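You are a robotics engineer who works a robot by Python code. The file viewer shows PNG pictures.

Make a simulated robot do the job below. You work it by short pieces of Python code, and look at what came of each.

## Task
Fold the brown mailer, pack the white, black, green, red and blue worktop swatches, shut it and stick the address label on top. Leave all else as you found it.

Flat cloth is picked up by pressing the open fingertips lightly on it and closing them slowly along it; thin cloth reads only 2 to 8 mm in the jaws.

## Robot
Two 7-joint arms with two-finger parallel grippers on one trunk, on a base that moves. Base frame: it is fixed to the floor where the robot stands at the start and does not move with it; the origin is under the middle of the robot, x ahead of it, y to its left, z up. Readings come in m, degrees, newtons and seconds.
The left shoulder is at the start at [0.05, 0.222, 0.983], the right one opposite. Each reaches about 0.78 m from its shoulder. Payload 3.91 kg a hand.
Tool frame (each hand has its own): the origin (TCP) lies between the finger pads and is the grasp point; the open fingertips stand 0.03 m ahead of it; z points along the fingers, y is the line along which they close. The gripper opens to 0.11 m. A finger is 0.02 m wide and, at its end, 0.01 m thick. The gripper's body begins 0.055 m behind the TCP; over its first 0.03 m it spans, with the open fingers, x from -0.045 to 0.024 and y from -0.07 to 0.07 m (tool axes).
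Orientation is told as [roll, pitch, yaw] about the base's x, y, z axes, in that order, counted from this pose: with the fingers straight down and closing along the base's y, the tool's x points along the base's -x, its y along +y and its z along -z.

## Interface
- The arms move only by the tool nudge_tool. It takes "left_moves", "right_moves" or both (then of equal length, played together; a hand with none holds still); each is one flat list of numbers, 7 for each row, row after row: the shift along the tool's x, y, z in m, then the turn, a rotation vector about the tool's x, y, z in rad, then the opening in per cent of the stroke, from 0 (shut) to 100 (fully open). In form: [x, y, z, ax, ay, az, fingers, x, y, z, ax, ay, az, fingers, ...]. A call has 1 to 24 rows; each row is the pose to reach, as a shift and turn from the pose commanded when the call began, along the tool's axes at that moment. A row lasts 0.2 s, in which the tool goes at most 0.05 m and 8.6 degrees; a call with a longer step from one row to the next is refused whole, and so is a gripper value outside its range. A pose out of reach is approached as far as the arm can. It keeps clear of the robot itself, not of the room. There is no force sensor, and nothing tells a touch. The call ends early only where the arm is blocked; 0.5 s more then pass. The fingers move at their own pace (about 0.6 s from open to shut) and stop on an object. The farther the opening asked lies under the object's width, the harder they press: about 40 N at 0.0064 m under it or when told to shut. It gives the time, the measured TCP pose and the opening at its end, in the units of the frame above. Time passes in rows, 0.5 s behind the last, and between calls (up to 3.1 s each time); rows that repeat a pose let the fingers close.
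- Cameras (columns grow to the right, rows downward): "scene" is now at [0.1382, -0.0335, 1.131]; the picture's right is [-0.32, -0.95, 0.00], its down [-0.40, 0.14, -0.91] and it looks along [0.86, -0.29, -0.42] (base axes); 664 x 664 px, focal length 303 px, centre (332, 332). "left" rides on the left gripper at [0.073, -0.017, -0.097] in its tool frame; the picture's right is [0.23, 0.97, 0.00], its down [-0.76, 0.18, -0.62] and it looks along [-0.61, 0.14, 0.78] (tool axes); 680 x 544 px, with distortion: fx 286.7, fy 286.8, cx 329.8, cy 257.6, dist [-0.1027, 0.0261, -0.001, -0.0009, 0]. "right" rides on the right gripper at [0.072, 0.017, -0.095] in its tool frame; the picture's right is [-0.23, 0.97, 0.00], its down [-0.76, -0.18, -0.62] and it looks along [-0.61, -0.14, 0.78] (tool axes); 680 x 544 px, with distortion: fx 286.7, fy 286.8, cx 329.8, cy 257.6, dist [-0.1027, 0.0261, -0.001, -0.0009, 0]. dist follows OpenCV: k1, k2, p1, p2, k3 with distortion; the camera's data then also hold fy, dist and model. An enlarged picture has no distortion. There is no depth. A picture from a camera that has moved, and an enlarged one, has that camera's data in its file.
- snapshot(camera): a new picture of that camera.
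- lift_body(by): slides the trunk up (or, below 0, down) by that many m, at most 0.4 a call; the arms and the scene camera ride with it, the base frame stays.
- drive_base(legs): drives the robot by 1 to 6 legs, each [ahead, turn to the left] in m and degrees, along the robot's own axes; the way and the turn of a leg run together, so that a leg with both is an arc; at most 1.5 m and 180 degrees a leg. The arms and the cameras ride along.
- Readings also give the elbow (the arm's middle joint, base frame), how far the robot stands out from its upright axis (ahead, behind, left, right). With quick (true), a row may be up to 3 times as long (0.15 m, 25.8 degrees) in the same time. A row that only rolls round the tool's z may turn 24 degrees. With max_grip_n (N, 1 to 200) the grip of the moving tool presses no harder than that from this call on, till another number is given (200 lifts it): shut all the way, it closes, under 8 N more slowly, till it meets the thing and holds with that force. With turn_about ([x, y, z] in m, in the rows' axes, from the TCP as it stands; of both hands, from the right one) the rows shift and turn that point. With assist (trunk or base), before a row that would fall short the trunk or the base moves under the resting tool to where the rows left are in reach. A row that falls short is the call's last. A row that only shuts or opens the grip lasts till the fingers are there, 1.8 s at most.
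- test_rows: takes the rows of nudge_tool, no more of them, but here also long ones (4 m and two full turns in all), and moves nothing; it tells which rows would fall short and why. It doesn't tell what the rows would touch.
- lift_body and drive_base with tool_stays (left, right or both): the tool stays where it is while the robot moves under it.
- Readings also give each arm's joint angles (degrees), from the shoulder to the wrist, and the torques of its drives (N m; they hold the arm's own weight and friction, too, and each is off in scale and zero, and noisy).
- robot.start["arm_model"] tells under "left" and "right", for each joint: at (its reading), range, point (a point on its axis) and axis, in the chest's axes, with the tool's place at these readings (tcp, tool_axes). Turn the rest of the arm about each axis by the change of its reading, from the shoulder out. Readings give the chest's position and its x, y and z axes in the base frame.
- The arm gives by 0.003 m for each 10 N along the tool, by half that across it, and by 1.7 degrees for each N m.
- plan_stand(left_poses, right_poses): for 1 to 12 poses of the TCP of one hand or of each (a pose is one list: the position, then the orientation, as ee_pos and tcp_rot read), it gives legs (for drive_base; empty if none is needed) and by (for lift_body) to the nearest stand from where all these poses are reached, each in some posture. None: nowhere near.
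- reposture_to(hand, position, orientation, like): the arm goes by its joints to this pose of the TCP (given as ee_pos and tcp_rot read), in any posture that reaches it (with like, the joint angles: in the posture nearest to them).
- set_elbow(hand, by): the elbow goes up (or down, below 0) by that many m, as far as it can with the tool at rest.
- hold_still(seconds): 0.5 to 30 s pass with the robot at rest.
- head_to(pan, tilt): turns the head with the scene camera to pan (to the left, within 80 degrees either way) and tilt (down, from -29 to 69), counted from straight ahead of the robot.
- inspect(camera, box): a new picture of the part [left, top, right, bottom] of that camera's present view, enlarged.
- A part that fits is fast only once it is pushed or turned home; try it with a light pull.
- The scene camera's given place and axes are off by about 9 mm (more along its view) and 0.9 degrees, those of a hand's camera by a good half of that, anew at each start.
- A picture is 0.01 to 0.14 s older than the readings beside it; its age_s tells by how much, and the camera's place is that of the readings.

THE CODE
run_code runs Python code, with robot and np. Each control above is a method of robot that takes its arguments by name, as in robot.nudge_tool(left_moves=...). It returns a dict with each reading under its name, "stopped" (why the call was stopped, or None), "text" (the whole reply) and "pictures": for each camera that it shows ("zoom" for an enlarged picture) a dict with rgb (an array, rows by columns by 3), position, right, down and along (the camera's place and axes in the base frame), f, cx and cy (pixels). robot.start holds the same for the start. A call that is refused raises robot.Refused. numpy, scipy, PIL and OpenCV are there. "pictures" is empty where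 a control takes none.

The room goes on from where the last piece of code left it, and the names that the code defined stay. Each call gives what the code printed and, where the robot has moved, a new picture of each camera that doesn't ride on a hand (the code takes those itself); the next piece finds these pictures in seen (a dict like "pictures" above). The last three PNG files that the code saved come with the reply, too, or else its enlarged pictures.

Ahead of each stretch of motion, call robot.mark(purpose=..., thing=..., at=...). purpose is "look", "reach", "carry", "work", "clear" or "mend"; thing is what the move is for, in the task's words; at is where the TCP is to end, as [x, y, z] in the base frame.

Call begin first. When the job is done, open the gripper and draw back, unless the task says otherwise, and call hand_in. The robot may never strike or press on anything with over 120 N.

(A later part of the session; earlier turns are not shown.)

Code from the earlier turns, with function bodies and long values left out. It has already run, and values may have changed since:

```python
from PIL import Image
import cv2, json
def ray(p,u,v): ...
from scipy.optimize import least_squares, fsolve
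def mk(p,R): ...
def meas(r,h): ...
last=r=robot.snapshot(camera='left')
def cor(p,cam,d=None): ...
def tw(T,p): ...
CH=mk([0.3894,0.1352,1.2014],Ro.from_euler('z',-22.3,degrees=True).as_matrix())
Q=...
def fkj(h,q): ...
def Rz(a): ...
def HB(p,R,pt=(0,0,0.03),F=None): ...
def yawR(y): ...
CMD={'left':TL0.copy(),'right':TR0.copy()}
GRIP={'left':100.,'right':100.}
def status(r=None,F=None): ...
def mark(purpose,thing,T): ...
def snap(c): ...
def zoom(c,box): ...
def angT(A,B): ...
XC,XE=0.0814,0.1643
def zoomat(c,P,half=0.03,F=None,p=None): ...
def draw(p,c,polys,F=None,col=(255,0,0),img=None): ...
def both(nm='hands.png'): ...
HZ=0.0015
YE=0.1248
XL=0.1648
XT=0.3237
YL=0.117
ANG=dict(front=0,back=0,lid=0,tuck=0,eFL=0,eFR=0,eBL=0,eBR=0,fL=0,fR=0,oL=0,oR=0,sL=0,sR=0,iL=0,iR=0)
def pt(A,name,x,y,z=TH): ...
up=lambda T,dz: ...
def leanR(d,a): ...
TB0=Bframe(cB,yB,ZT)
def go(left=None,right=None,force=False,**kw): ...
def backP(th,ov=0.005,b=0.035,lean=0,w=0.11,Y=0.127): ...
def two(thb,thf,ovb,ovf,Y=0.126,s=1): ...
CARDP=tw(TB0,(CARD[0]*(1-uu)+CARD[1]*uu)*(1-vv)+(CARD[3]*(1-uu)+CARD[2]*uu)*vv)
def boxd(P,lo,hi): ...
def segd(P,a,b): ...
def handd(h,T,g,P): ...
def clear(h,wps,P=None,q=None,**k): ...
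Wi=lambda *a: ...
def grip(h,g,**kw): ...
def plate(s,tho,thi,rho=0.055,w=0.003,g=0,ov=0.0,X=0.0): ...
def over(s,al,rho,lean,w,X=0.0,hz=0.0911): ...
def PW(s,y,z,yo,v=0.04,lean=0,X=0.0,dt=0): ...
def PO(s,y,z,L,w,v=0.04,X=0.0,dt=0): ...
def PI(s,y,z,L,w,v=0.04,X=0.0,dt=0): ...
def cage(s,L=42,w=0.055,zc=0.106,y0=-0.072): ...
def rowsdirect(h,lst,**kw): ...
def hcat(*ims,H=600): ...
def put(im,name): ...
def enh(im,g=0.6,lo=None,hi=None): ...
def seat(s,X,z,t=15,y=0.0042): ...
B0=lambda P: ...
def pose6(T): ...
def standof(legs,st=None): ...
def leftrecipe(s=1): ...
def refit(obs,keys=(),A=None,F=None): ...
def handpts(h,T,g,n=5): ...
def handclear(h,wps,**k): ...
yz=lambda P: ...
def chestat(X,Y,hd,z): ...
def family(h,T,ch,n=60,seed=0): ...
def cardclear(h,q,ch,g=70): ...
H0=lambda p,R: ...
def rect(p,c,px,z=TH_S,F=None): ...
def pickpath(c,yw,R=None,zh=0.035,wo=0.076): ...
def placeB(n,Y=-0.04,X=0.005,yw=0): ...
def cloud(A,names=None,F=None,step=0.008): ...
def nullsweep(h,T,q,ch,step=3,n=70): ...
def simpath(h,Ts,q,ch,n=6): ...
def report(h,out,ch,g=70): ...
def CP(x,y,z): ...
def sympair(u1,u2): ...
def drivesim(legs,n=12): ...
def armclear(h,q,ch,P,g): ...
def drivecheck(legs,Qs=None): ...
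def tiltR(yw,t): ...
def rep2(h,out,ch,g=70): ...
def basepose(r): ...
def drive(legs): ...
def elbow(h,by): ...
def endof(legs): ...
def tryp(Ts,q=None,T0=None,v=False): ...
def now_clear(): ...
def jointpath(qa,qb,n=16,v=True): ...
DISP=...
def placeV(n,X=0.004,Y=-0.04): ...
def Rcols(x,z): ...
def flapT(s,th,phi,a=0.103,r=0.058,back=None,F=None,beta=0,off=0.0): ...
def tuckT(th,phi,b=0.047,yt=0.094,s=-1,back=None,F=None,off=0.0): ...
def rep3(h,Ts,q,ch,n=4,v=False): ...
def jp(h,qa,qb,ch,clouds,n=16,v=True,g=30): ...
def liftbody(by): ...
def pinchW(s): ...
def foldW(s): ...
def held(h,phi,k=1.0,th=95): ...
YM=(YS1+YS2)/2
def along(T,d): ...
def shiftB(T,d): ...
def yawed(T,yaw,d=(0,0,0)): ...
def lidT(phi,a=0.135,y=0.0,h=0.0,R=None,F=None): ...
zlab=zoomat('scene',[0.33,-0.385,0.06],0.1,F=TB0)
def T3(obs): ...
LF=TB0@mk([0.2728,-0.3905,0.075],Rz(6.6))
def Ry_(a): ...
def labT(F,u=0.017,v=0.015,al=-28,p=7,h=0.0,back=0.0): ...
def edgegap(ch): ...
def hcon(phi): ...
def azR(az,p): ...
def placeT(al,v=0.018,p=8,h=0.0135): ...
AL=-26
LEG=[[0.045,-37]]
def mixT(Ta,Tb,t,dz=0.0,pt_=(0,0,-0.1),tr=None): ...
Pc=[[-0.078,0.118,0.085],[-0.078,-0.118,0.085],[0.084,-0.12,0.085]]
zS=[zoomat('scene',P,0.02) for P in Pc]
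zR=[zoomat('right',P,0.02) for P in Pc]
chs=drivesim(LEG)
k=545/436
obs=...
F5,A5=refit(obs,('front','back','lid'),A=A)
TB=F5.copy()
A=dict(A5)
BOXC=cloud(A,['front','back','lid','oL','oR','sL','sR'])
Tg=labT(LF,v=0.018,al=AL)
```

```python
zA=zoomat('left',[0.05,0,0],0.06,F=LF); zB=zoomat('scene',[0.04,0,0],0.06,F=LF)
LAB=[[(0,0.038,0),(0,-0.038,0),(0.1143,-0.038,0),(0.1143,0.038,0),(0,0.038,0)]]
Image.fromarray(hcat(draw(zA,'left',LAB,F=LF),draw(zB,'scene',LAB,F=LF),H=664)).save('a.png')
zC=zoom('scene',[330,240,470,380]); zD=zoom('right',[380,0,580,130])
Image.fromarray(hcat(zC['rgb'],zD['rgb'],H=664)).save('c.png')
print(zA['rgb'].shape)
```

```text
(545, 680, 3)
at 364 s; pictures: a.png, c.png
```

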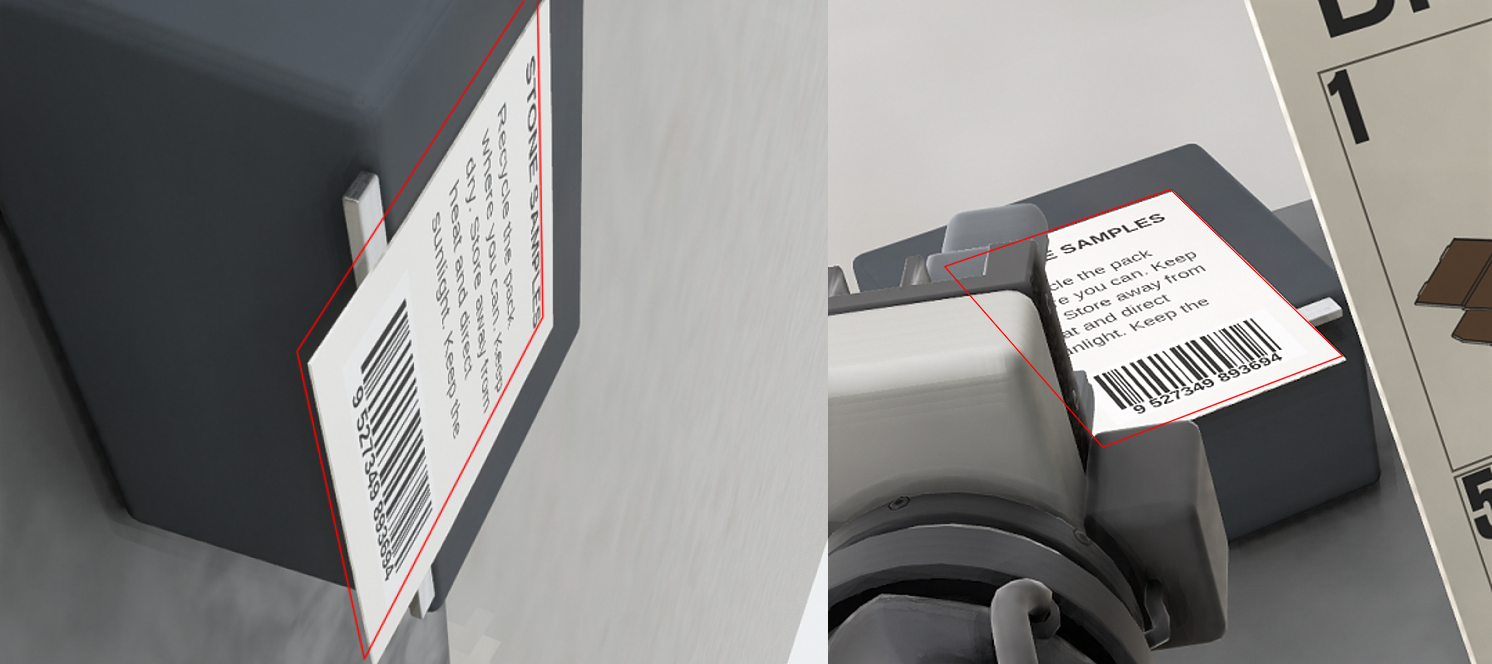

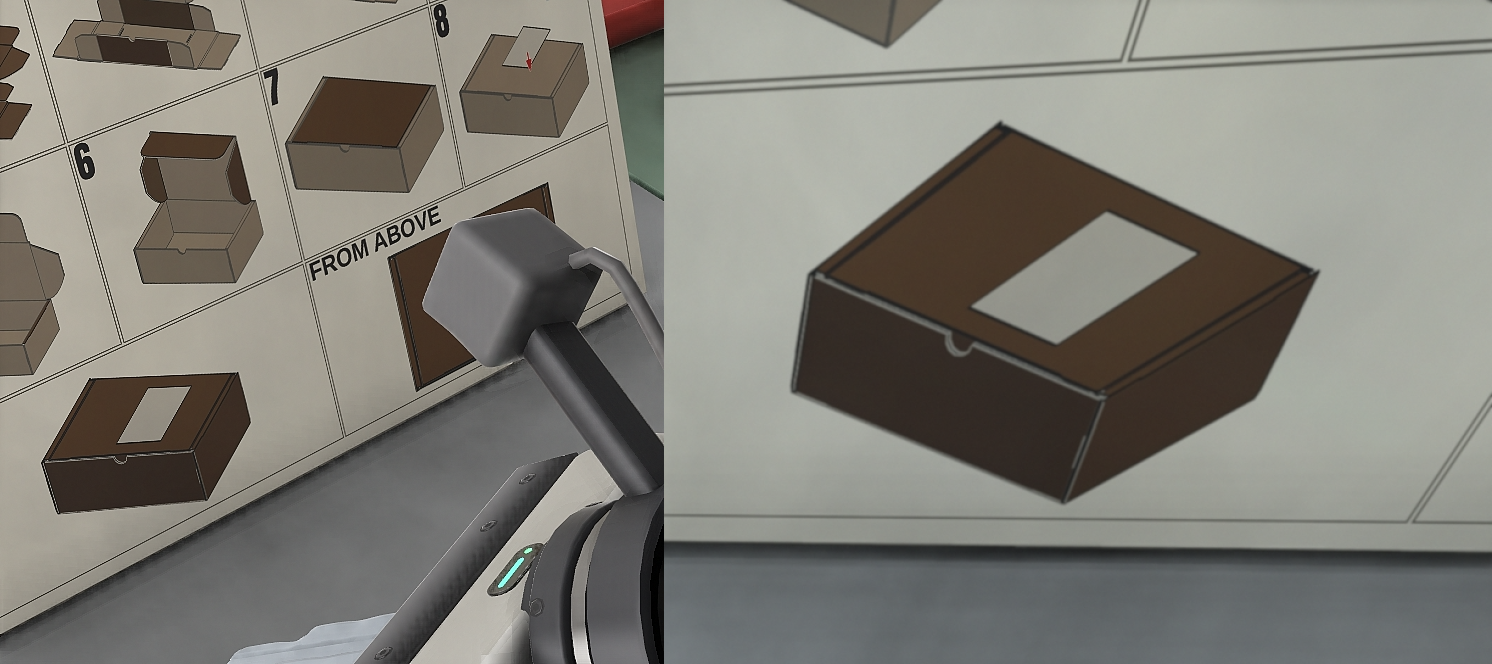

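```python
src=np.float32([(809,273),(1000,123),(1320,271),(1106,399)]); dst=np.float32([(-0.0829,0.1295),(0.0829,0.1295),(0.0829,-0.1295),(-0.0829,-0.1295)])
Hm=cv2.getPerspectiveTransform(src,dst); lab=cv2.perspectiveTransform(np.float32([[(971,307),(1106,212),(1199,254),(1058,346)]]),Hm)[0]; print(lab.round(4),lab.mean(0).round(4))
k=545/664
o_=[(zA,'left',(0,0.038),(308*k,362*k)),(zA,'left',(0.1143,-0.038),(553*k,327*k)),(zB,'scene',(0,-0.038),(1346-828,358)),(zB,'scene',(0.1143,-0.038),(1172-828,191)),
    (zlab,'scene',(0,0.038),(271,405)),(zlab,'scene',(0,-0.038),(546,409)),(zlab,'scene',(0.1143,0.038),(175,188)),(zlab,'scene',(0.1143,-0.038),(421,190))]
def res_(v):
    F=LF@mk(v[:3],Rz(v[3])); out=[]
    for p,c,X,uv in o_:
        o,d=ray(cor(p,c),*uv); P=tw(F,[X[0],X[1],0])[0]-o; out.append((P-d*(P@d))*1000*(2 if c=='left' else 1))
    return np.concatenate(out)
so=least_squares(res_,[1e-4,1e-4,1e-4,0.01],x_scale=[.001,.001,.001,.5]); print((so.x*[1000,1000,1000,1]).round(2),np.linalg.norm(so.fun.reshape(-1,3),axis=1).round(1))
LF=LF@mk(so.x[:3],Rz(so.x[3]))
# peel bar front edge in the label frame
for uv in((343,196),(411,610)):
    o,d=ray(cor(zA,'left'),uv[0]*k,uv[1]*k); X=o+d*(LF[2,3]-0.004-o[2])/d[2]; print('bar',tw(np.linalg.inv(LF),X)[0].round(4))
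Tg=labT(LF,u=0.017,v=0.018,al=AL)
Tpre=along(Tg,-0.04)
WL=[(up(along(Tg,-0.075),0.035),28,0.13),(up(along(Tg,-0.05),0.005),28,0.1),(Tpre,28,0.06)]
rep3('left',[CMD['left']]+[w[0] for w in WL]+[Tg],Q['left'],CH,v=True)
for nm_,P in(('box',BOXC),('card',CARDP),('disp',DISP)): print(nm_,end=' '); clear('left',WL+[(Tg,28)],P=P)
print('body low',B0(tw(Tg,[[x,-0.073,z] for x in(-.025,.025) for z in(-.055,-.085)]))[:,2].round(4))
go(left=WL+[(Tg,28)],test=True)
```

```text
[[-0.0549  0.0184]
 [ 0.057   0.0192]
 [ 0.0572 -0.0573]
 [-0.0562 -0.0585]] [ 0.0008 -0.0195]
[-4.7   2.41  3.74 -0.32] [0.9 1.2 1.5 1.4 0.9 0.4 0.4 0.5]
bar [ 0.0276  0.0468 -0.004 ]
bar [ 0.0288 -0.0513 -0.004 ]
  left err 0.0002 margin 20 [  78   26 -127   76  -13  -71   47] end [  75   20 -126   58  -12  -59   50] glass -0.040 elbow z 0.30 card 0.031
      [  82   30 -127   88  -11  -76   44] [ 0.01 -0.05  0.34]
      [  78   26 -127   76  -13  -71   47] [ 0.01 -0.07  0.31]
      [  77   24 -127   72  -13  -68   48] [ 0.   -0.08  0.31]
      [  75   20 -126   58  -12  -59   50] [-0.  -0.1  0.3]
box left {'fing': 0.138, 'body': 0.089, 'cam': 0.044, 'wrist': 0.06, 'fore': 0.029, 'upper': 0.111}
card left {'fing': 0.064, 'body': 0.032, 'cam': 0.099, 'wrist': 0.039, 'fore': 0.043, 'upper': 0.29}
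disp left {'fing': 0.012, 'body': 0.067, 'cam': 0.116, 'wrist': 0.092, 'fore': 0.152, 'upper': 0.381}
body low [0.0169 0.0202 0.0143 0.0175]
rows 7
 ik left worst 0.0000 margin 20 [  75.   20. -126.   59.  -12.  -59.   50.] elbow [-0.  -0.1  0.3] [ 0.02 -0.04  0.36]
every row is in reach
at 364 s; pictures: scene
```

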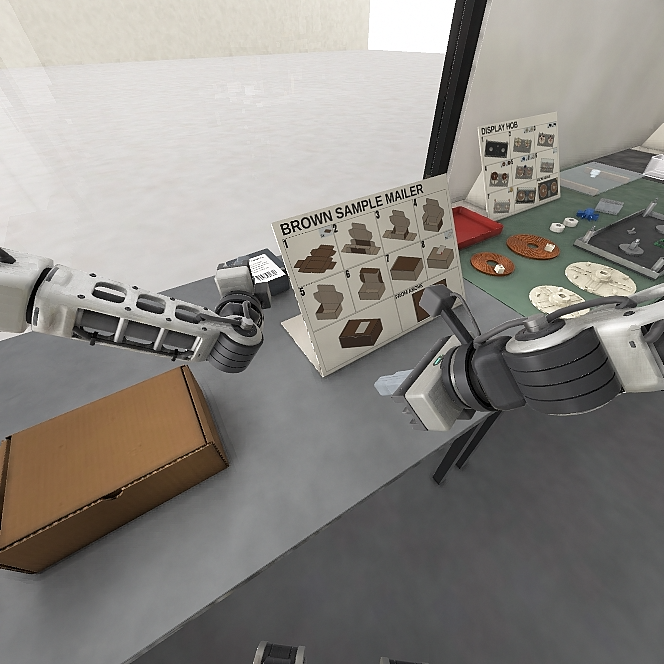

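```python
mark('reach','address label',Tg)
r=go(left=WL)
a8=snap('left')
zA2=zoomat('left',[0.01,0.015,0],0.045,F=LF); zB2=zoomat('scene',[0.02,0,0],0.06,F=LF)
Image.fromarray(hcat(zA2['rgb'],draw(zA2,'left',LAB,F=LF),H=545)).save('a.png')
Image.fromarray(hcat(a8['rgb'],draw(zB2,'scene',LAB,F=LF),H=545)).save('c.png')
print('cam in label frame',tw(np.linalg.inv(LF),cor(zA2,'left')['position']).round(4))
```

```text
t 365.9 stopped None chest z 1.2352
  left tip [ 0.225  -0.3232  0.0832] err mm [-0.2  1.   0.1] deg [-0.1 -0.2 -0. ] w 0.0308 q [  74   26 -122   72  -16  -68   46] elbow [ 0.   -0.02  0.3 ]
  right tip [-0.16   -0.3599  0.1389] err mm [0.  0.2 0.2] deg [0. 0. 0.] w 0.0001 q [ 115   34 -137  132   28  -29  -99] elbow [-0.45 -0.58  0.48]
cam in label frame [[-0.1004  0.1564 -0.001 ]]
at 366 s; pictures: scene, a.png, c.png
```

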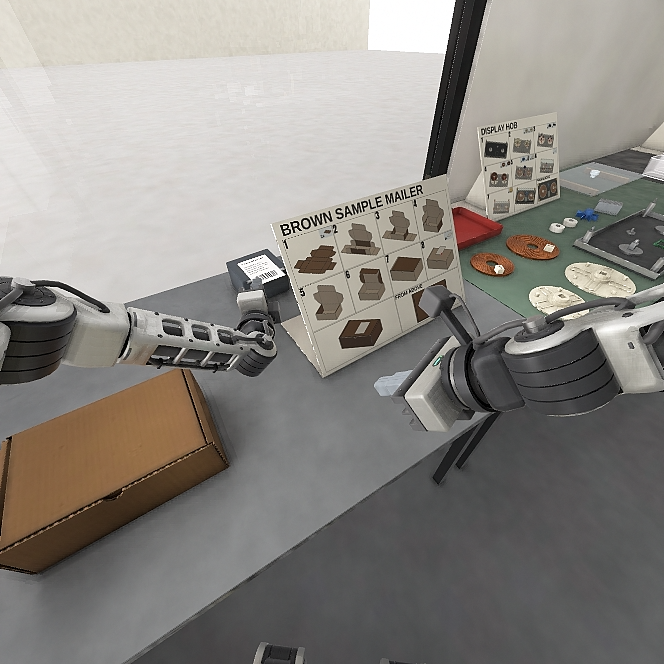

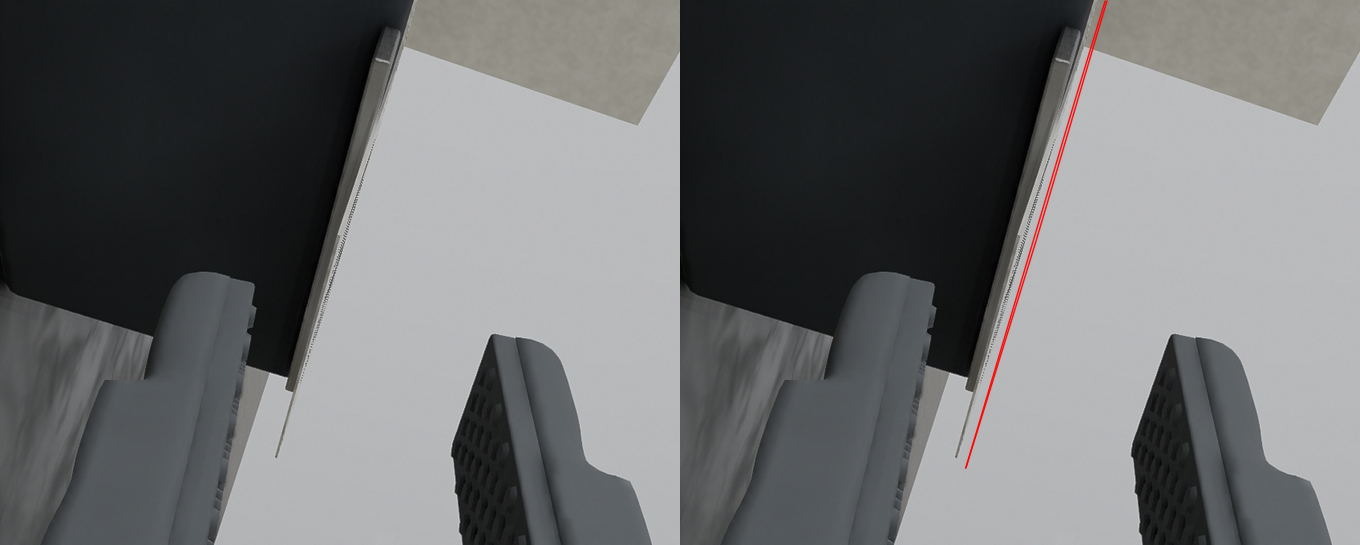

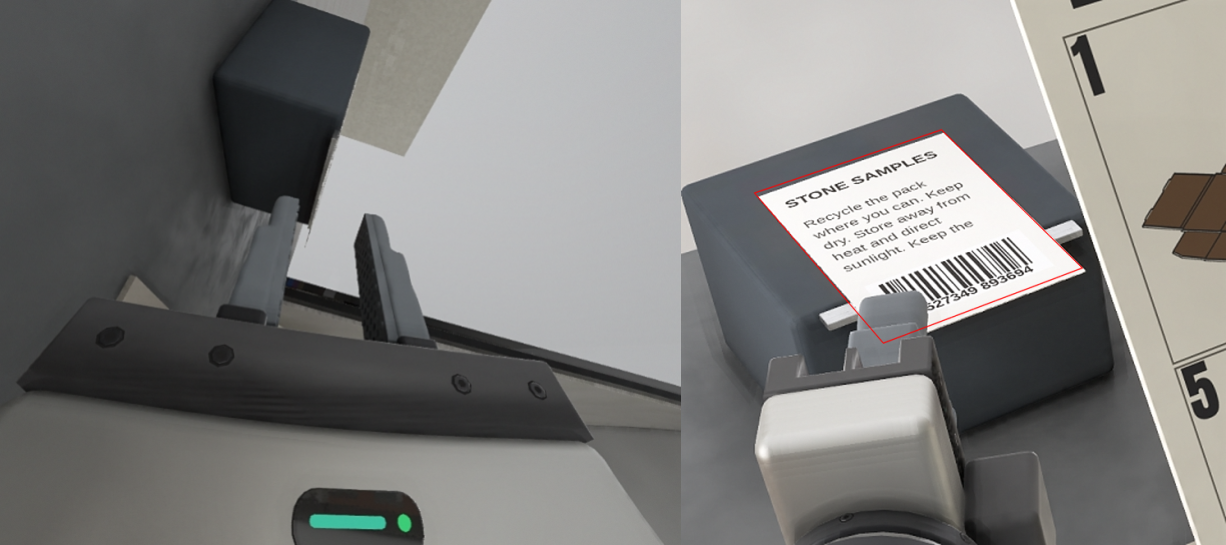

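```python
o_=[(zA2,'left',(0,-0.038),(277,457),3),(zA2,'left',(0,0.038),(338,236),2),(zA,'left',(0,0.038),(308*k,362*k),1),(zA,'left',(0.1143,-0.038),(553*k,327*k),1),
    (zB2,'scene',(0,-0.038),((1086-681)/k,271/k),1),(zB2,'scene',(0.1143,-0.038),((944-681)/k,131/k),1),(zB2,'scene',(0.1143,0.038),((758-681)/k,197/k),1),
    (zlab,'scene',(0,0.038),(271,405),1),(zlab,'scene',(0,-0.038),(546,409),1)]
def res_(v):
    F=LF@mk(v[:3],Rz(v[3])); out=[]
    for p,c,X,uv,w_ in o_:
        o,d=ray(cor(p,c),*uv); P=tw(F,[X[0],X[1],0])[0]-o; out.append((P-d*(P@d))*1000*w_)
    return np.concatenate(out)
so=least_squares(res_,[1e-4,1e-4,1e-4,0.01],x_scale=[.001,.001,.001,.5]); print((so.x*[1000,1000,1000,1]).round(2),np.linalg.norm(so.fun.reshape(-1,3),axis=1).round(1))
LF2=LF@mk(so.x[:3],Rz(so.x[3])); print(B0(LF2[:3,3]).round(4))
Tm=meas(last,'left'); w=0.0308/2
FING=[[(x,s*w,z) for x,z in((0.01,-0.02),(0.01,0.03),(-0.01,0.03),(-0.01,-0.02))] for s in(1,-1)]
im=draw(zA2,'left',LAB,F=LF2); im=draw(zA2,'left',FING,F=Tm,col=(0,255,0),img=im)
Image.fromarray(cv2.resize(im,None,fx=1.6,fy=1.6,interpolation=cv2.INTER_CUBIC)).save('a.png')
for uv in((378,61),(287,390)):
    o,d=ray(cor(zA2,'left'),*uv); o=tw(np.linalg.inv(LF2),o)[0]; d=LF2[:3,:3].T@d
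    yb=0.05 if uv[1]<100 else -0.05; print('bar front',(o+d*(yb-o[1])/d[1]).round(4))
```

```text
[ 2.57 -2.37 -2.4   0.41] [0.8 1.2 1.3 2.1 1.3 0.5 1.1 0.5 0.7]
[[ 0.2707 -0.3907  0.0763]]
bar front [ 0.0229  0.05   -0.002 ]
bar front [ 0.0242 -0.05   -0.0023]
at 366 s; pictures: a.png
```

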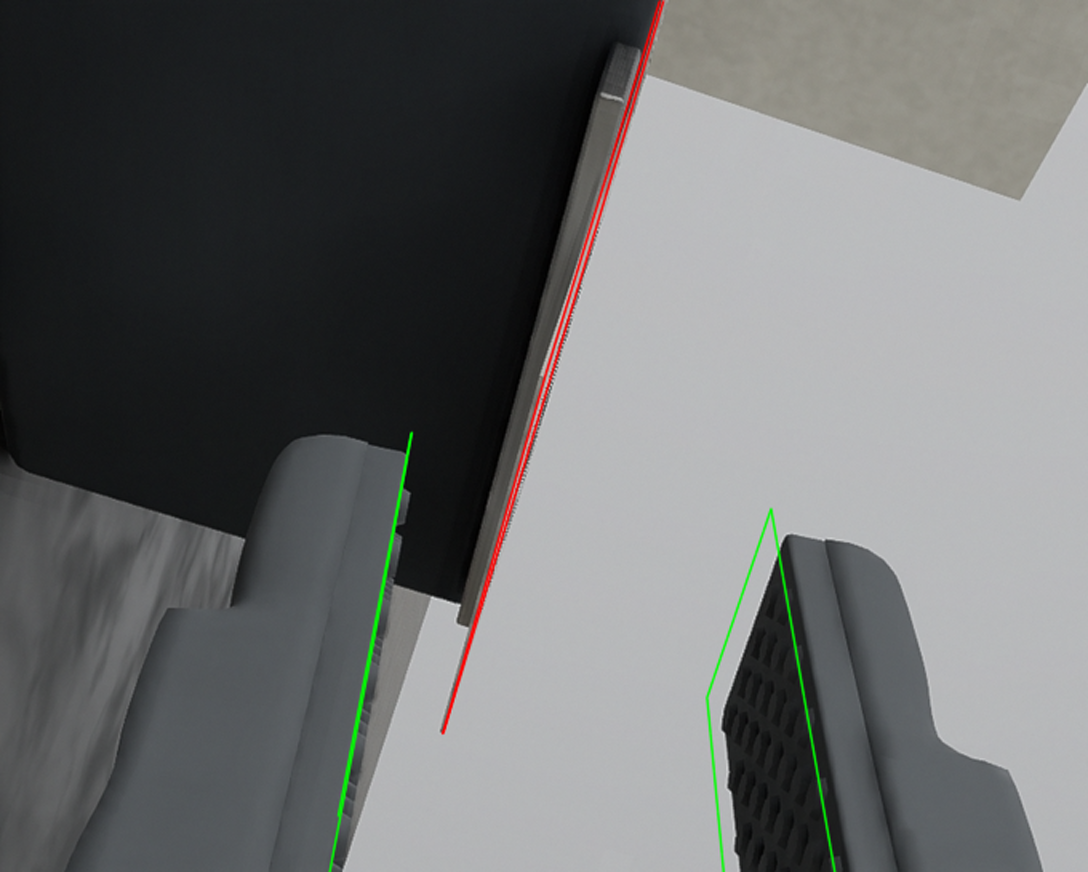

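```python
LF=LF2.copy()
Tg=labT(LF,u=0.0165,v=0.018,al=AL,h=-0.001)
mark('reach','address label',Tg)
r=go(left=[(along(Tg,-0.018),24,0.06),(Tg,16,0.04)],quiet=True)
grip('left',0); status()
a9=snap('left')
zA3=zoomat('left',[0.02,0.015,0],0.045,F=LF); zB3=zoomat('scene',[0.03,0,0],0.06,F=LF)
Image.fromarray(hcat(zA3['rgb'],draw(zB3,'scene',LAB,F=LF),H=600)).save('a.png')
```

```text
grip left 0.0 None 367.9
t 367.9 stopped None chest z 1.2339
  left tip [ 0.2633 -0.3406  0.0779] err mm [-0.4  1.5  2.6] deg [-0.3 -0.2 -0. ] w 0.0 q [  72   20 -122   57  -15  -59   48] elbow [-0.01 -0.05  0.29]
  right tip [-0.1602 -0.3597  0.1391] err mm [-0.2  0.5  0.4] deg [ 0.1 -0.3 -0. ] w 0.0001 q [ 115   34 -137  132   29  -29  -99] elbow [-0.45 -0.58  0.48]
at 368 s; pictures: scene, a.png
```

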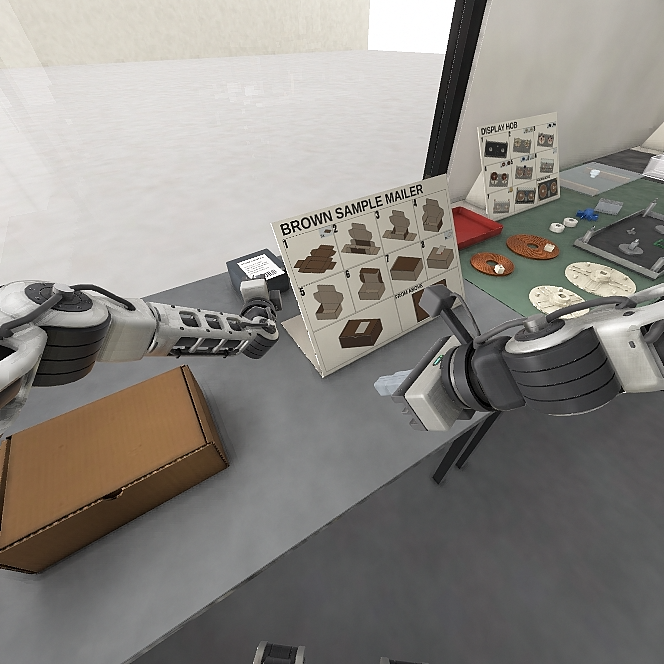

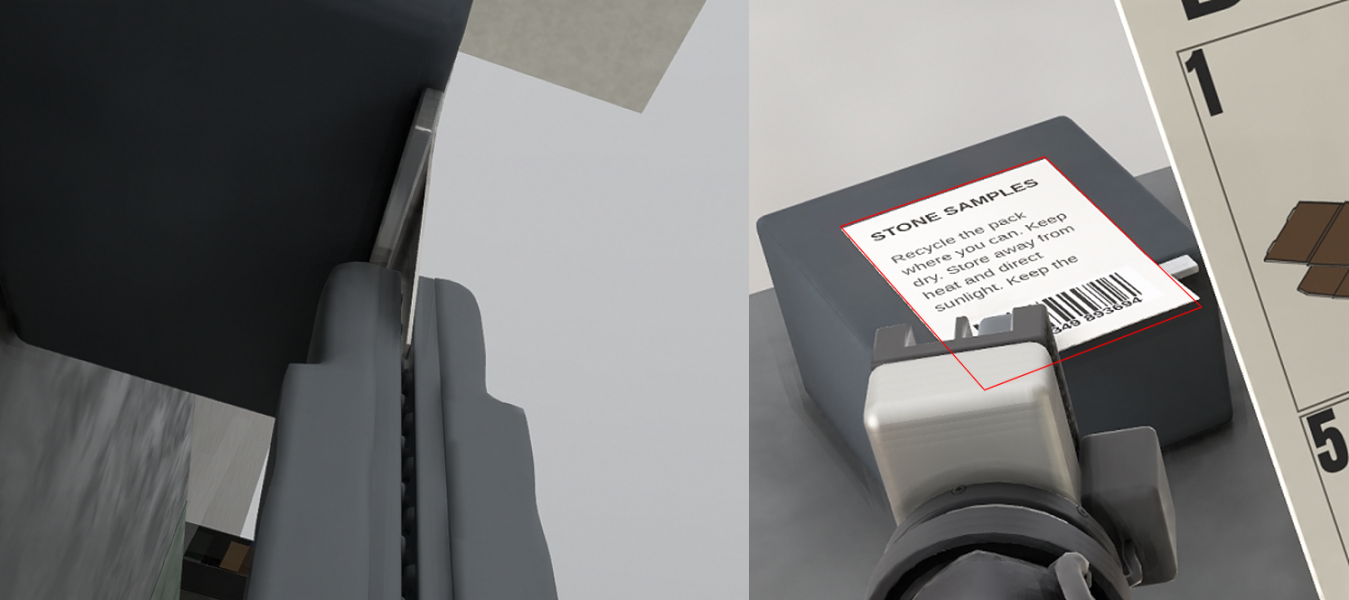

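```python
Tl1=up(along(Tg,-0.006),0.015); Tl2=up(along(Tg,-0.025),0.05)
mark('carry','address label',Tl2)
r=go(left=[(Tl1,0,0.03),(Tl2,0,0.07)])
a9=snap('left')
LH_=np.linalg.inv(Tg)@LF@mk([0,0,0],np.eye(3))
Tm=meas(last,'left')
GL=np.linalg.inv(labT(np.eye(4),u=0.0165,v=0.018,al=AL,p=0,h=0))   # label frame in the tool frame, if it lies in the pad plane
Fl=Tm@GL
zA4=zoomat('left',[0.05,0.0,0],0.06,F=Fl); zB4=zoomat('scene',[0.04,0,-0.015],0.075,F=Fl)
Image.fromarray(hcat(draw(zA4,'left',LAB,F=Fl),draw(zB4,'scene',LAB,F=Fl),H=600)).save('a.png')
Image.fromarray(hcat(a9['rgb'],zA4['rgb'],H=545)).save('c.png')
```

```text
t 369.6 stopped None chest z 1.2353
  left tip [ 0.2414 -0.3312  0.1285] err mm [0.6 1.3 0.4] deg [-0.2  0.1 -0. ] w 0.0 q [  80   27 -121   75  -11  -66   41] elbow [ 0.01 -0.02  0.33]
  right tip [-0.1599 -0.3599  0.1388] err mm [0.1 0.2 0.1] deg [ 0.  -0.1 -0. ] w 0.0001 q [ 115   34 -137  132   28  -29  -99] elbow [-0.45 -0.58  0.48]
at 370 s; pictures: scene, a.png, c.png
```

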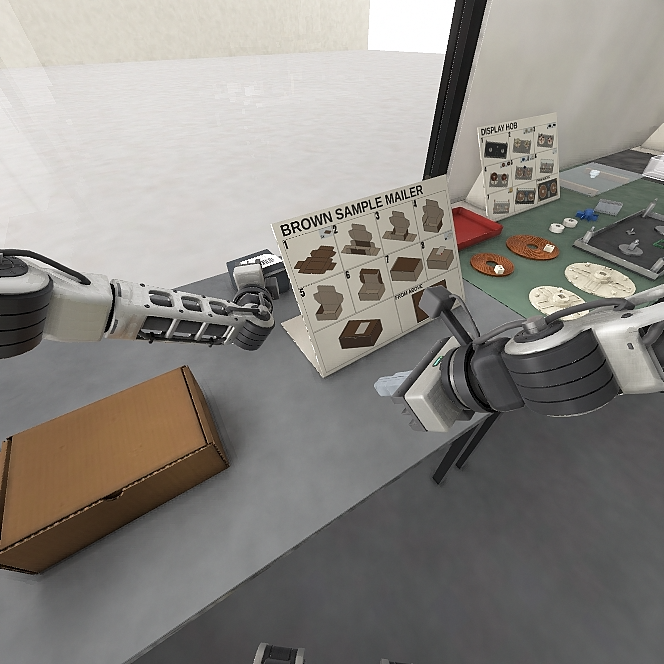

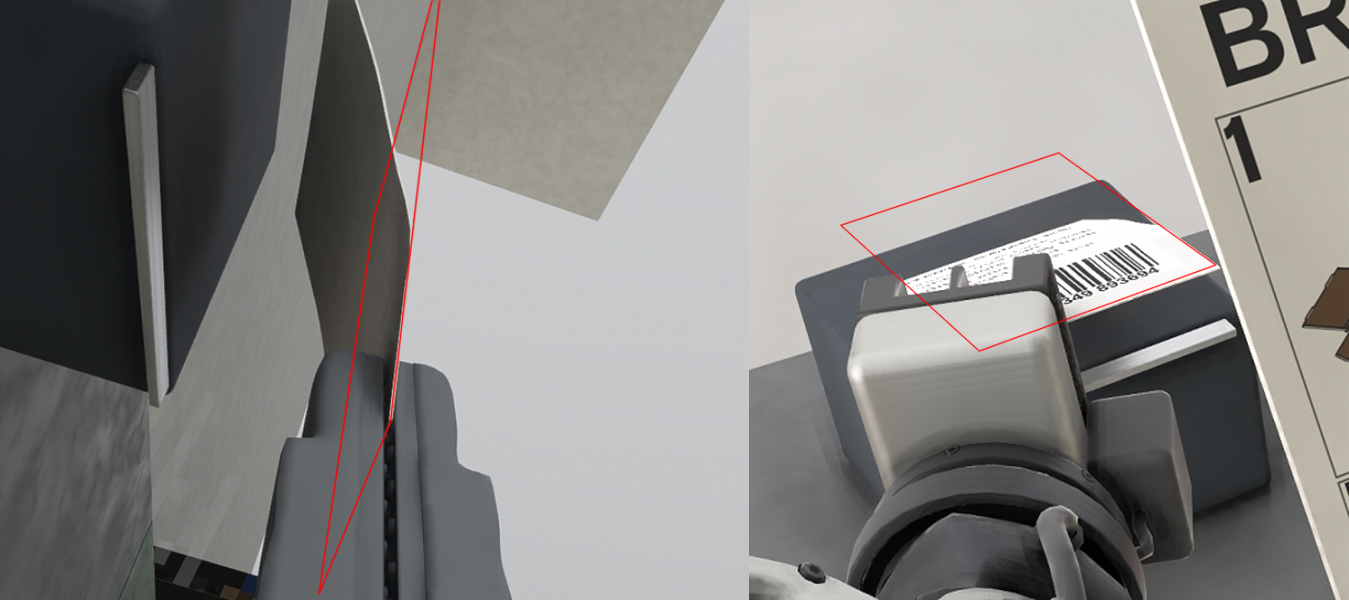

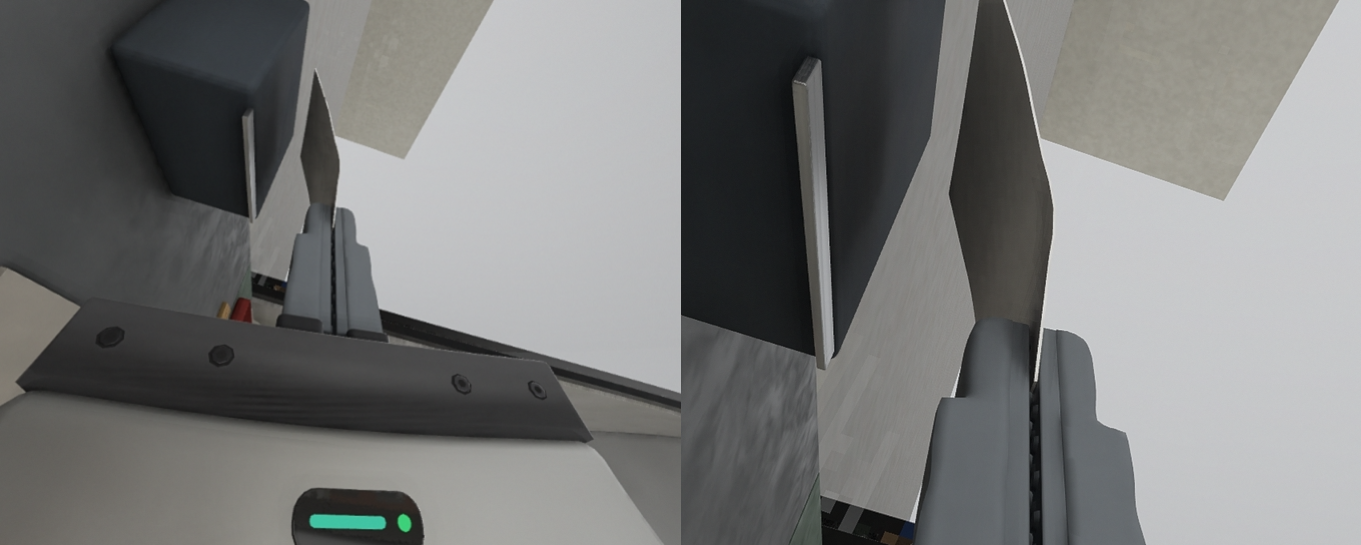

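```python
zA5=zoom('left',[220,50,430,218]); Image.fromarray(cv2.resize(enh(zA5['rgb'],0.8),None,fx=2,fy=2,interpolation=cv2.INTER_CUBIC)).save('a.png')
def onv(p,c,uv,F,v):
    o,d=ray(cor(p,c),*uv); o=tw(np.linalg.inv(F),o)[0]; d=F[:3,:3].T@d; return o+d*(v-o[1])/d[1]
k=545/600
for nm_,uv,v in(('NL',(390,420),0.038),('j1',(411,232),0.038),('j2',(378,75),0.038),('FR',(296,213),-0.038),('jr',(318,310),-0.038)): print(nm_,onv(zA4,'left',(uv[0]*k,uv[1]*k),Fl,v).round(4))
print('FL',onv(a9,'left',(316,68),Fl,0.038).round(4))
zD=zoomat('scene',[0.35,-0.385,0.04],0.1,F=TB0); Image.fromarray(draw(zD,'scene',[[(0.0245,0.05,-0.001),(0.0245,-0.05,-0.001)]],F=LF)).save('c.png')
```

```text
NL [0.0002 0.038  0.    ]
j1 [ 0.0363  0.038  -0.0001]
j2 [ 0.0715  0.038  -0.0094]
FR [ 0.11   -0.038  -0.0216]
jr [ 0.0782 -0.038  -0.011 ]
FL [ 0.1072  0.038  -0.0207]
at 370 s; pictures: a.png, c.png
```

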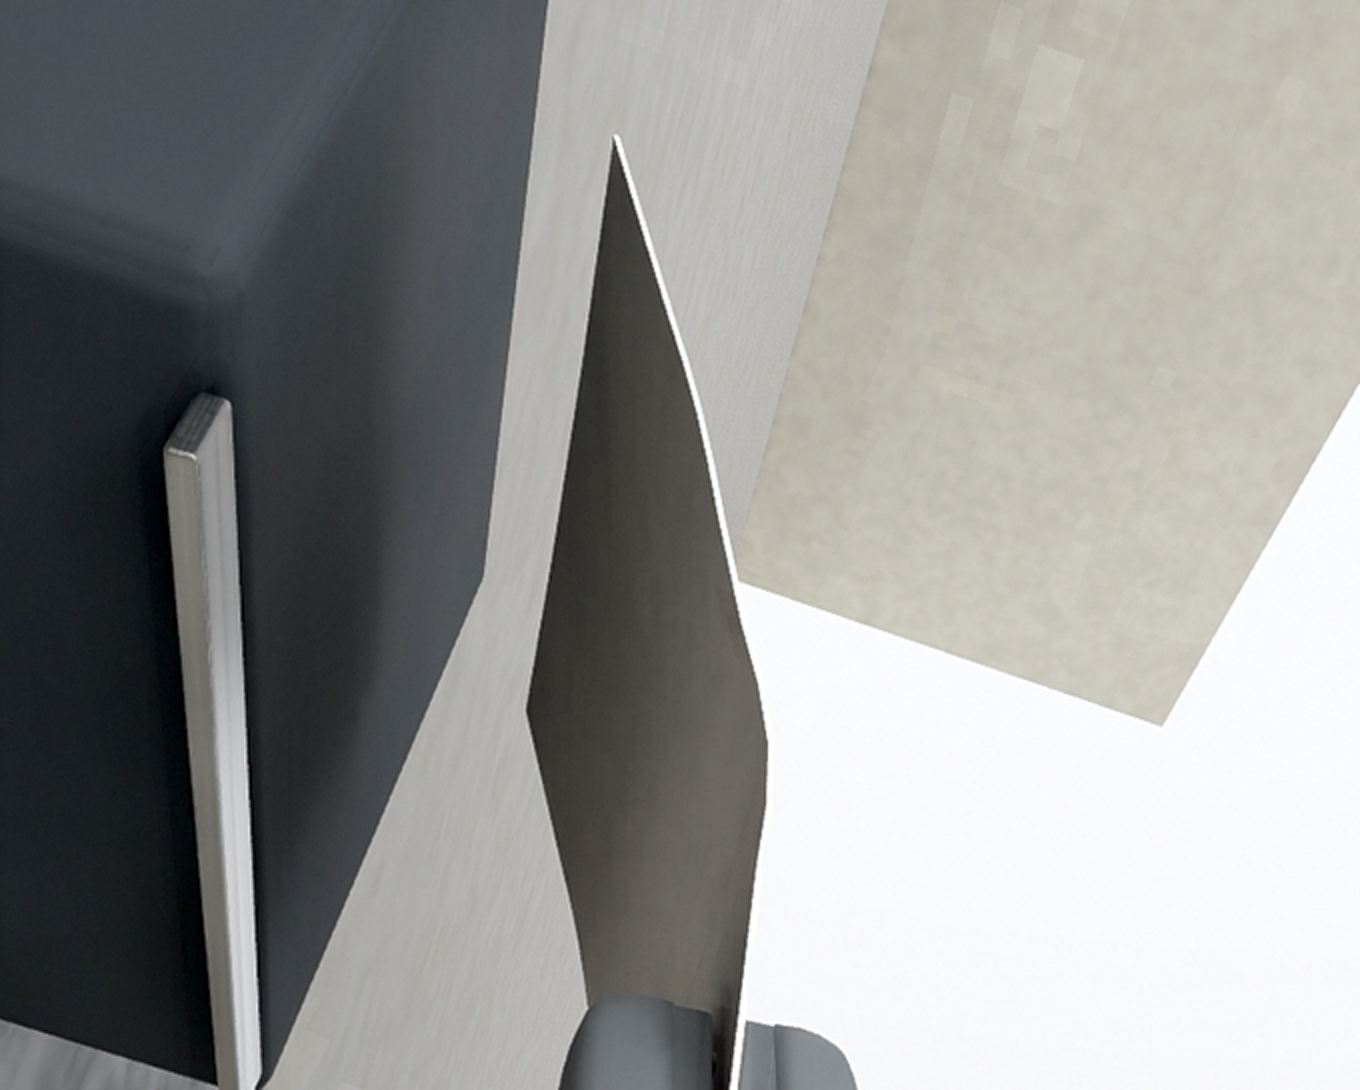

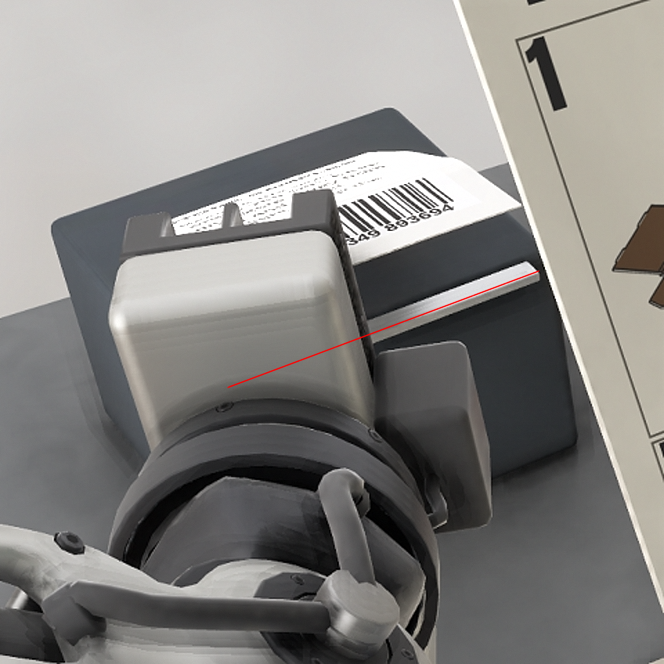

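```python
SEG=0.0372
def labshape(a1=15,a2=18.5):
    P=[np.zeros(2)]
    for a in(0,a1,a2): P.append(P[-1]+SEG*np.array([np.cos(np.radians(a)),-np.sin(np.radians(a))]))
    return np.array(P)
def labpts(T):
    S_=labshape(); return tw(T@GL,[(u,v,z) for (u,z) in np.vstack([S_,(S_[1:]+S_[:-1])/2]) for v in(-0.038,0,0.038)])
def lidZ(x): return 0.0863+(x-0.0851)*np.tan(np.radians(1.4))
def layT(h,p=12,xfar=0.0565,yc=-0.0195,F=None):
    "left tool pose: pinch point h above the lid, label pitched p, far edge ending at xfar when laid"
    xt=xfar-SEG-SEG*np.cos(np.radians(13))-(SEG-0.0165)*np.cos(np.radians(p))
    return labT((TB if F is None else F)@mk([xt-0.0165,yc,lidZ(xt)],np.eye(3)),u=0.0165,v=0.018,al=AL,p=p,h=h)
def pressT(x,h=0.0,y=-0.0195,az=60,p=62):
    R=azR(az,p); low=min((R@np.array([a,b,0]))[2] for a in(-.009,.009) for b in(-.009,.009)); c=R@np.array([-0.009,0,0])
    return HB([x-c[0],y-c[1],lidZ(x)+h-low],R)
Tup=up(along(Tg,-0.07),0.1); Tup[:3,3]+=TB0[:3,:3]@[0,0.015,0]
qU=rep3('left',[CMD['left'],Tup],Q['left'],CH)
print('lift: label-card',np.min([np.linalg.norm(CARDP-p_,axis=1).min() for p_ in labpts(Tup)]).round(3),{k:round(float(v),3) for k,v in armclear('left',qU,CH,CARDP,0).items()})
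print('lay',{k:round(float(v),3) for k,v in handd('left',layT(0.0125),0,BOXC).items()},'body low',B0(tw(layT(0.0125),[[x,-0.073,-.055] for x in(-.025,.025)]))[:,2].round(3))
for leg in([-0.08,30],[-0.12,30],[-0.12,38],[-0.16,34],[-0.16,24]):
    chs=drivesim([leg]); c2=chs[-1]; print(leg,B0(c2[:3,3]).round(3))
    T0_=c2@fkj('left',qU)[0]; Th=layT(0.095,p=9)
    rep3('left',[T0_,Th,layT(0.045),layT(0.0125),along(layT(0.0125),-0.04)],qU,c2)
    rep3('right',[c2@fkj('right',Q['right'])[0],pressT(0.038,0.05),pressT(0.038),pressT(-0.037)],Q['right'],c2)
    print('   ymax',round(max((lambda S,Wp:(lambda d,u:(lambda x:(S+u*x)@np.array([-0.045,1,0])+np.sqrt(0.2982**2-x*x)*np.linalg.norm(np.array([-0.045,1,0])-u*(u@np.array([-0.045,1,0])))-0.0077)(min((d*d+0.2982**2-0.2892**2)/(2*d),0.2982)))(np.linalg.norm(Wp-S),(Wp-S)/np.linalg.norm(Wp-S)))(B0(tw(c2,[0.05,0.2222,0]))[0],B0(tw(T,[0,0,-.19]))[0]) for T in(T0_,Th,layT(0.0125),along(layT(0.0125),-0.04))),3))
```

```text
left err 0.0000 margin 25 [  87   37 -122   97   -9  -76   35] end [  87   37 -122   97   -9  -76   35] glass -0.026 elbow z 0.34 card 0.027
lift: label-card 0.083 {'fing': 0.067, 'body': 0.038, 'cam': 0.127, 'wrist': 0.064, 'fore': 0.114, 'upper': 0.341}
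lay {'fing': 0.0, 'body': 0.026, 'cam': 0.022, 'wrist': 0.056} body low [0.043 0.038]
[-0.08, 30] [[-0.516 -0.149  0.385]]
  left err 0.0002 margin 9 [  78   49 -138  126  -46  -74   41] end [  78   49 -138  126  -46  -74   41] glass 0.278 elbow z 0.33 card 0.340
  right err 0.1388 margin 0 [  97   12 -111   84   95  -40 -172] end [  93    5 -114   81   92  -39 -169] glass -0.389 elbow z 0.39 card 0.127
   ymax 0.319
[-0.12, 30] [[-0.553 -0.136  0.385]]
  left err 0.0002 margin 12 [  79   45 -135  120  -42  -70   42] end [  79   45 -135  120  -42  -70   42] glass 0.276 elbow z 0.33 card 0.340
  right err 0.1998 margin 0 [  98   16 -112   78   94  -41 -172] end [  99    7 -123   74  100  -34 -172] glass -0.394 elbow z 0.39 card 0.086
   ymax 0.317
[-0.12, 38] [[-0.555 -0.144  0.385]]
  left err 0.0002 margin 15 [  80   38 -132  115  -41  -63   42] end [  80   38 -132  115  -41  -63   42] glass 0.279 elbow z 0.33 card 0.340
  right err 0.1557 margin 0 [  90   24 -101   83   86  -48 -172] end [  87   16 -106   81   86  -45 -172] glass -0.399 elbow z 0.36 card 0.114
   ymax 0.31
[-0.16, 34] [[-0.592 -0.129  0.385]]
  left err 0.0002 margin 17 [  80   38 -130  111  -38  -61   43] end [  80   38 -130  111  -38  -61   43] glass 0.274 elbow z 0.33 card 0.340
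  right err 0.0002 margin 0 [ 121    7 -147   96  -36    8  -18] end [ 103   -2 -138   65  -38   28  -25] glass -0.265 elbow z 0.35 card 0.218
   ymax 0.309
[-0.16, 24] [[-0.589 -0.116  0.385]]
  left err 0.0002 margin 13 [  80   48 -134  118  -39  -70   43] end [  80   48 -134  118  -39  -70   43] glass 0.275 elbow z 0.33 card 0.340
  right err 0.0216 margin 0 [ 84 -23 -90  11 -75  61 -44] end [ 81  -5 -97  52 -84  53 -19] glass -0.248 elbow z 0.33 card 0.217
   ymax 0.319
at 370 s; pictures: none, as the robot has not moved
```

```python
def pressT(x,h=0.0,y=-0.0195,yaw=135,az=45,a=22):
    R=leanR([np.cos(np.radians(az)),np.sin(np.radians(az))],a)@yawR(yaw)
    C=np.array([[i,j,0] for i in(-.008,.008) for j in(-.008,.008)])@R.T; low=C[:,2].min(); c=C[C[:,2]<low+0.002].mean(0)
    return HB([x-c[0],y-c[1],lidZ(x)+h-low],R)
LHl=np.vstack([handpts('left',layT(0.0125),0)])
for leg in([-0.09,38],[-0.11,40]):
    c2=drivesim([leg])[-1]; print(leg,B0(c2[:3,3]).round(3))
    rep3('left',[c2@fkj('left',qU)[0],layT(0.095,p=9),layT(0.045),layT(0.0125),along(layT(0.0125),-0.04)],qU,c2)
    for kw in(dict(yaw=135,az=45,a=22),dict(yaw=110,az=20,a=22),dict(yaw=150,az=60,a=22),dict(yaw=135,az=45,a=15),dict(yaw=180,az=20,a=20)):
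        T0_=c2@fkj('right',Q['right'])[0]
        print(kw,'turn',round(angT(T0_,pressT(0.038,0.05,**kw))),'vs left',{k:round(float(v),3) for k,v in handd('right',pressT(0.038,**kw),0,LHl).items()},round(min(handd('right',pressT(0.004,**kw),0,LHl).values()),3))
        rep3('right',[T0_,pressT(0.038,0.05,**kw),pressT(0.038,**kw),pressT(-0.037,**kw)],Q['right'],c2,n=6)
```

```text
[-0.09, 38] [[-0.526 -0.151  0.385]]
  left err 0.0002 margin 13 [  79   40 -134  120  -43  -67   41] end [  79   40 -134  120  -43  -67   41] glass 0.279 elbow z 0.32 card 0.340
{'yaw': 135, 'az': 45, 'a': 22} turn 101 vs left {'fing': 0.055, 'body': 0.054, 'cam': 0.143, 'wrist': 0.088} 0.025
  right err 0.0002 margin 15 [ 113   30 -132  125   40  -31  -90] end [ 104    4 -129   85   95  -36  -53] glass -0.336 elbow z 0.40 card 0.210
{'yaw': 110, 'az': 20, 'a': 22} turn 123 vs left {'fing': 0.049, 'body': 0.034, 'cam': 0.12, 'wrist': 0.07} 0.02
  right err 0.0001 margin 17 [ 109   31 -129  127   37  -36  -86] end [  92    7 -111   85   72  -60  -22] glass -0.335 elbow z 0.37 card 0.222
{'yaw': 150, 'az': 60, 'a': 22} turn 88 vs left {'fing': 0.06, 'body': 0.062, 'cam': 0.152, 'wrist': 0.094} 0.03
  right err 0.0001 margin 10 [ 118   14 -137  105   81  -21  -93] end [ 107    2 -135   83  116  -30  -83] glass -0.331 elbow z 0.41 card 0.214
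{'yaw': 135, 'az': 45, 'a': 15} turn 102 vs left {'fing': 0.057, 'body': 0.058, 'cam': 0.147, 'wrist': 0.093} 0.026
  right err 0.0001 margin 14 [ 114   28 -133  125   42  -32  -90] end [ 104    0 -128   78  107  -44  -63] glass -0.307 elbow z 0.40 card 0.219
{'yaw': 180, 'az': 20, 'a': 20} turn 58 vs left {'fing': 0.056, 'body': 0.053, 'cam': 0.138, 'wrist': 0.076} 0.025
  right err 0.0002 margin 7 [ 113   -8 -140   84  104  -34  -95] end [ 113   -8 -140   84  104  -34  -95] glass -0.293 elbow z 0.43 card 0.232
[-0.11, 40] [[-0.546 -0.148  0.385]]
  left err 0.0002 margin 15 [  80   37 -132  115  -41  -62   42] end [  80   37 -132  115  -41  -62   42] glass 0.283 elbow z 0.32 card 0.340
{'yaw': 135, 'az': 45, 'a': 22} turn 102 vs left {'fing': 0.055, 'body': 0.054, 'cam': 0.143, 'wrist': 0.088} 0.025
  right err 0.0001 margin 14 [ 113   30 -133  125   40  -30  -90] end [ 105    6 -131   83   99  -35  -57] glass -0.328 elbow z 0.40 card 0.209
{'yaw': 110, 'az': 20, 'a': 22} turn 124 vs left {'fing': 0.049, 'body': 0.034, 'cam': 0.12, 'wrist': 0.07} 0.02
  right err 0.0001 margin 18 [ 110   32 -129  126   37  -36  -87] end [  93    9 -112   83   74  -58  -24] glass -0.327 elbow z 0.37 card 0.222
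{'yaw': 150, 'az': 60, 'a': 22} turn 90 vs left {'fing': 0.06, 'body': 0.062, 'cam': 0.152, 'wrist': 0.094} 0.03
  right err 0.0001 margin 8 [ 119   14 -139  104   84  -19  -95] end [ 107    4 -136   80  119  -30  -88] glass -0.323 elbow z 0.40 card 0.214
{'yaw': 135, 'az': 45, 'a': 15} turn 104 vs left {'fing': 0.057, 'body': 0.058, 'cam': 0.147, 'wrist': 0.093} 0.026
  right err 0.0002 margin 14 [ 114   29 -133  125   42  -31  -90] end [ 104    2 -129   75  110  -44  -67] glass -0.297 elbow z 0.39 card 0.219
{'yaw': 180, 'az': 20, 'a': 20} turn 60 vs left {'fing': 0.056, 'body': 0.053, 'cam': 0.138, 'wrist': 0.076} 0.025
  right err 0.0002 margin 5 [ 112   -6 -142   82  107  -34  -99] end [ 112   -6 -142   82  107  -34  -99] glass -0.288 elbow z 0.43 card 0.244
at 370 s; pictures: none, as the robot has not moved
```

```python
mark('carry','address label',layT(0.0125))
r=go(left=[(Tup,0,0.12)])
LEG2=[[-0.09,38]]; chs=drivesim(LEG2); ok=True
for h in Q:
    for nm_,P in(('box',BOXC),('card',CARDP),('disp',DISP)):
        c_=min(min(armclear(h,Q[h],c,P,0).values()) for c in chs); ok&=c_>0.02; print(h,nm_,round(c_,3),end='; ')
    g_=max(B0(tw(c,fkj(h,Q[h])[2][3]))[0]@[-0.045,1,0]-0.0077 for c in chs); ok&=g_<0.35; print('glass',round(g_,3))
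lp=[labpts(c@fkj('left',Q['left'])[0]) for c in chs]
for nm_,P in(('box',BOXC),('card',CARDP),('disp',DISP)):
    c_=min(np.linalg.norm(P[:,None]-L[None],axis=2).min() for L in lp); ok&=c_>0.03; print('label',nm_,round(c_,3))
print('edge gap',round(min(edgegap(c) for c in chs),3),ok)
if ok:
    r=drive(LEG2)
    for h in CMD: CMD[h]=meas(last,h)
    a10,b10=both()
```

```text
t 370.8 stopped None chest z 1.2352
  left tip [ 0.2011 -0.2968  0.1831] err mm [0.6 3.3 0.1] deg [-0.2  0.1 -0. ] w 0.0 q [  88   37 -122   97   -9  -75   35] elbow [0.02 0.03 0.37]
  right tip [-0.1599 -0.3599  0.1389] err mm [0.1 0.2 0.2] deg [ 0.  -0.1 -0. ] w 0.0001 q [ 115   34 -137  132   28  -29  -99] elbow [-0.45 -0.58  0.48]
left box 0.034; left card 0.076; left disp 0.118; glass 0.263
right box 0.07; right card 0.173; right disp 0.377; glass -0.504
label box 0.103
label card 0.095
label disp 0.074
edge gap 0.084 True
stand [-0.5265 -0.1497] 4.1 None
t 373.0 stopped None chest z 1.2357
  left tip [0.0994 0.1694 0.1835] err mm [-5.7  1.   0.5] deg [-0.3  0.   0.3] w 0.0 q [  88   37 -122   97   -9  -75   35] elbow [-0.24  0.31  0.37]
  right tip [-0.1469 -0.1007  0.1398] err mm [-3.1 -1.4  1.1] deg [ 0.2 -0.1  0.1] w 0.0001 q [ 115   34 -137  132   28  -29  -99] elbow [-0.24 -0.45  0.48]
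at 373 s; pictures: scene, hands.png
```

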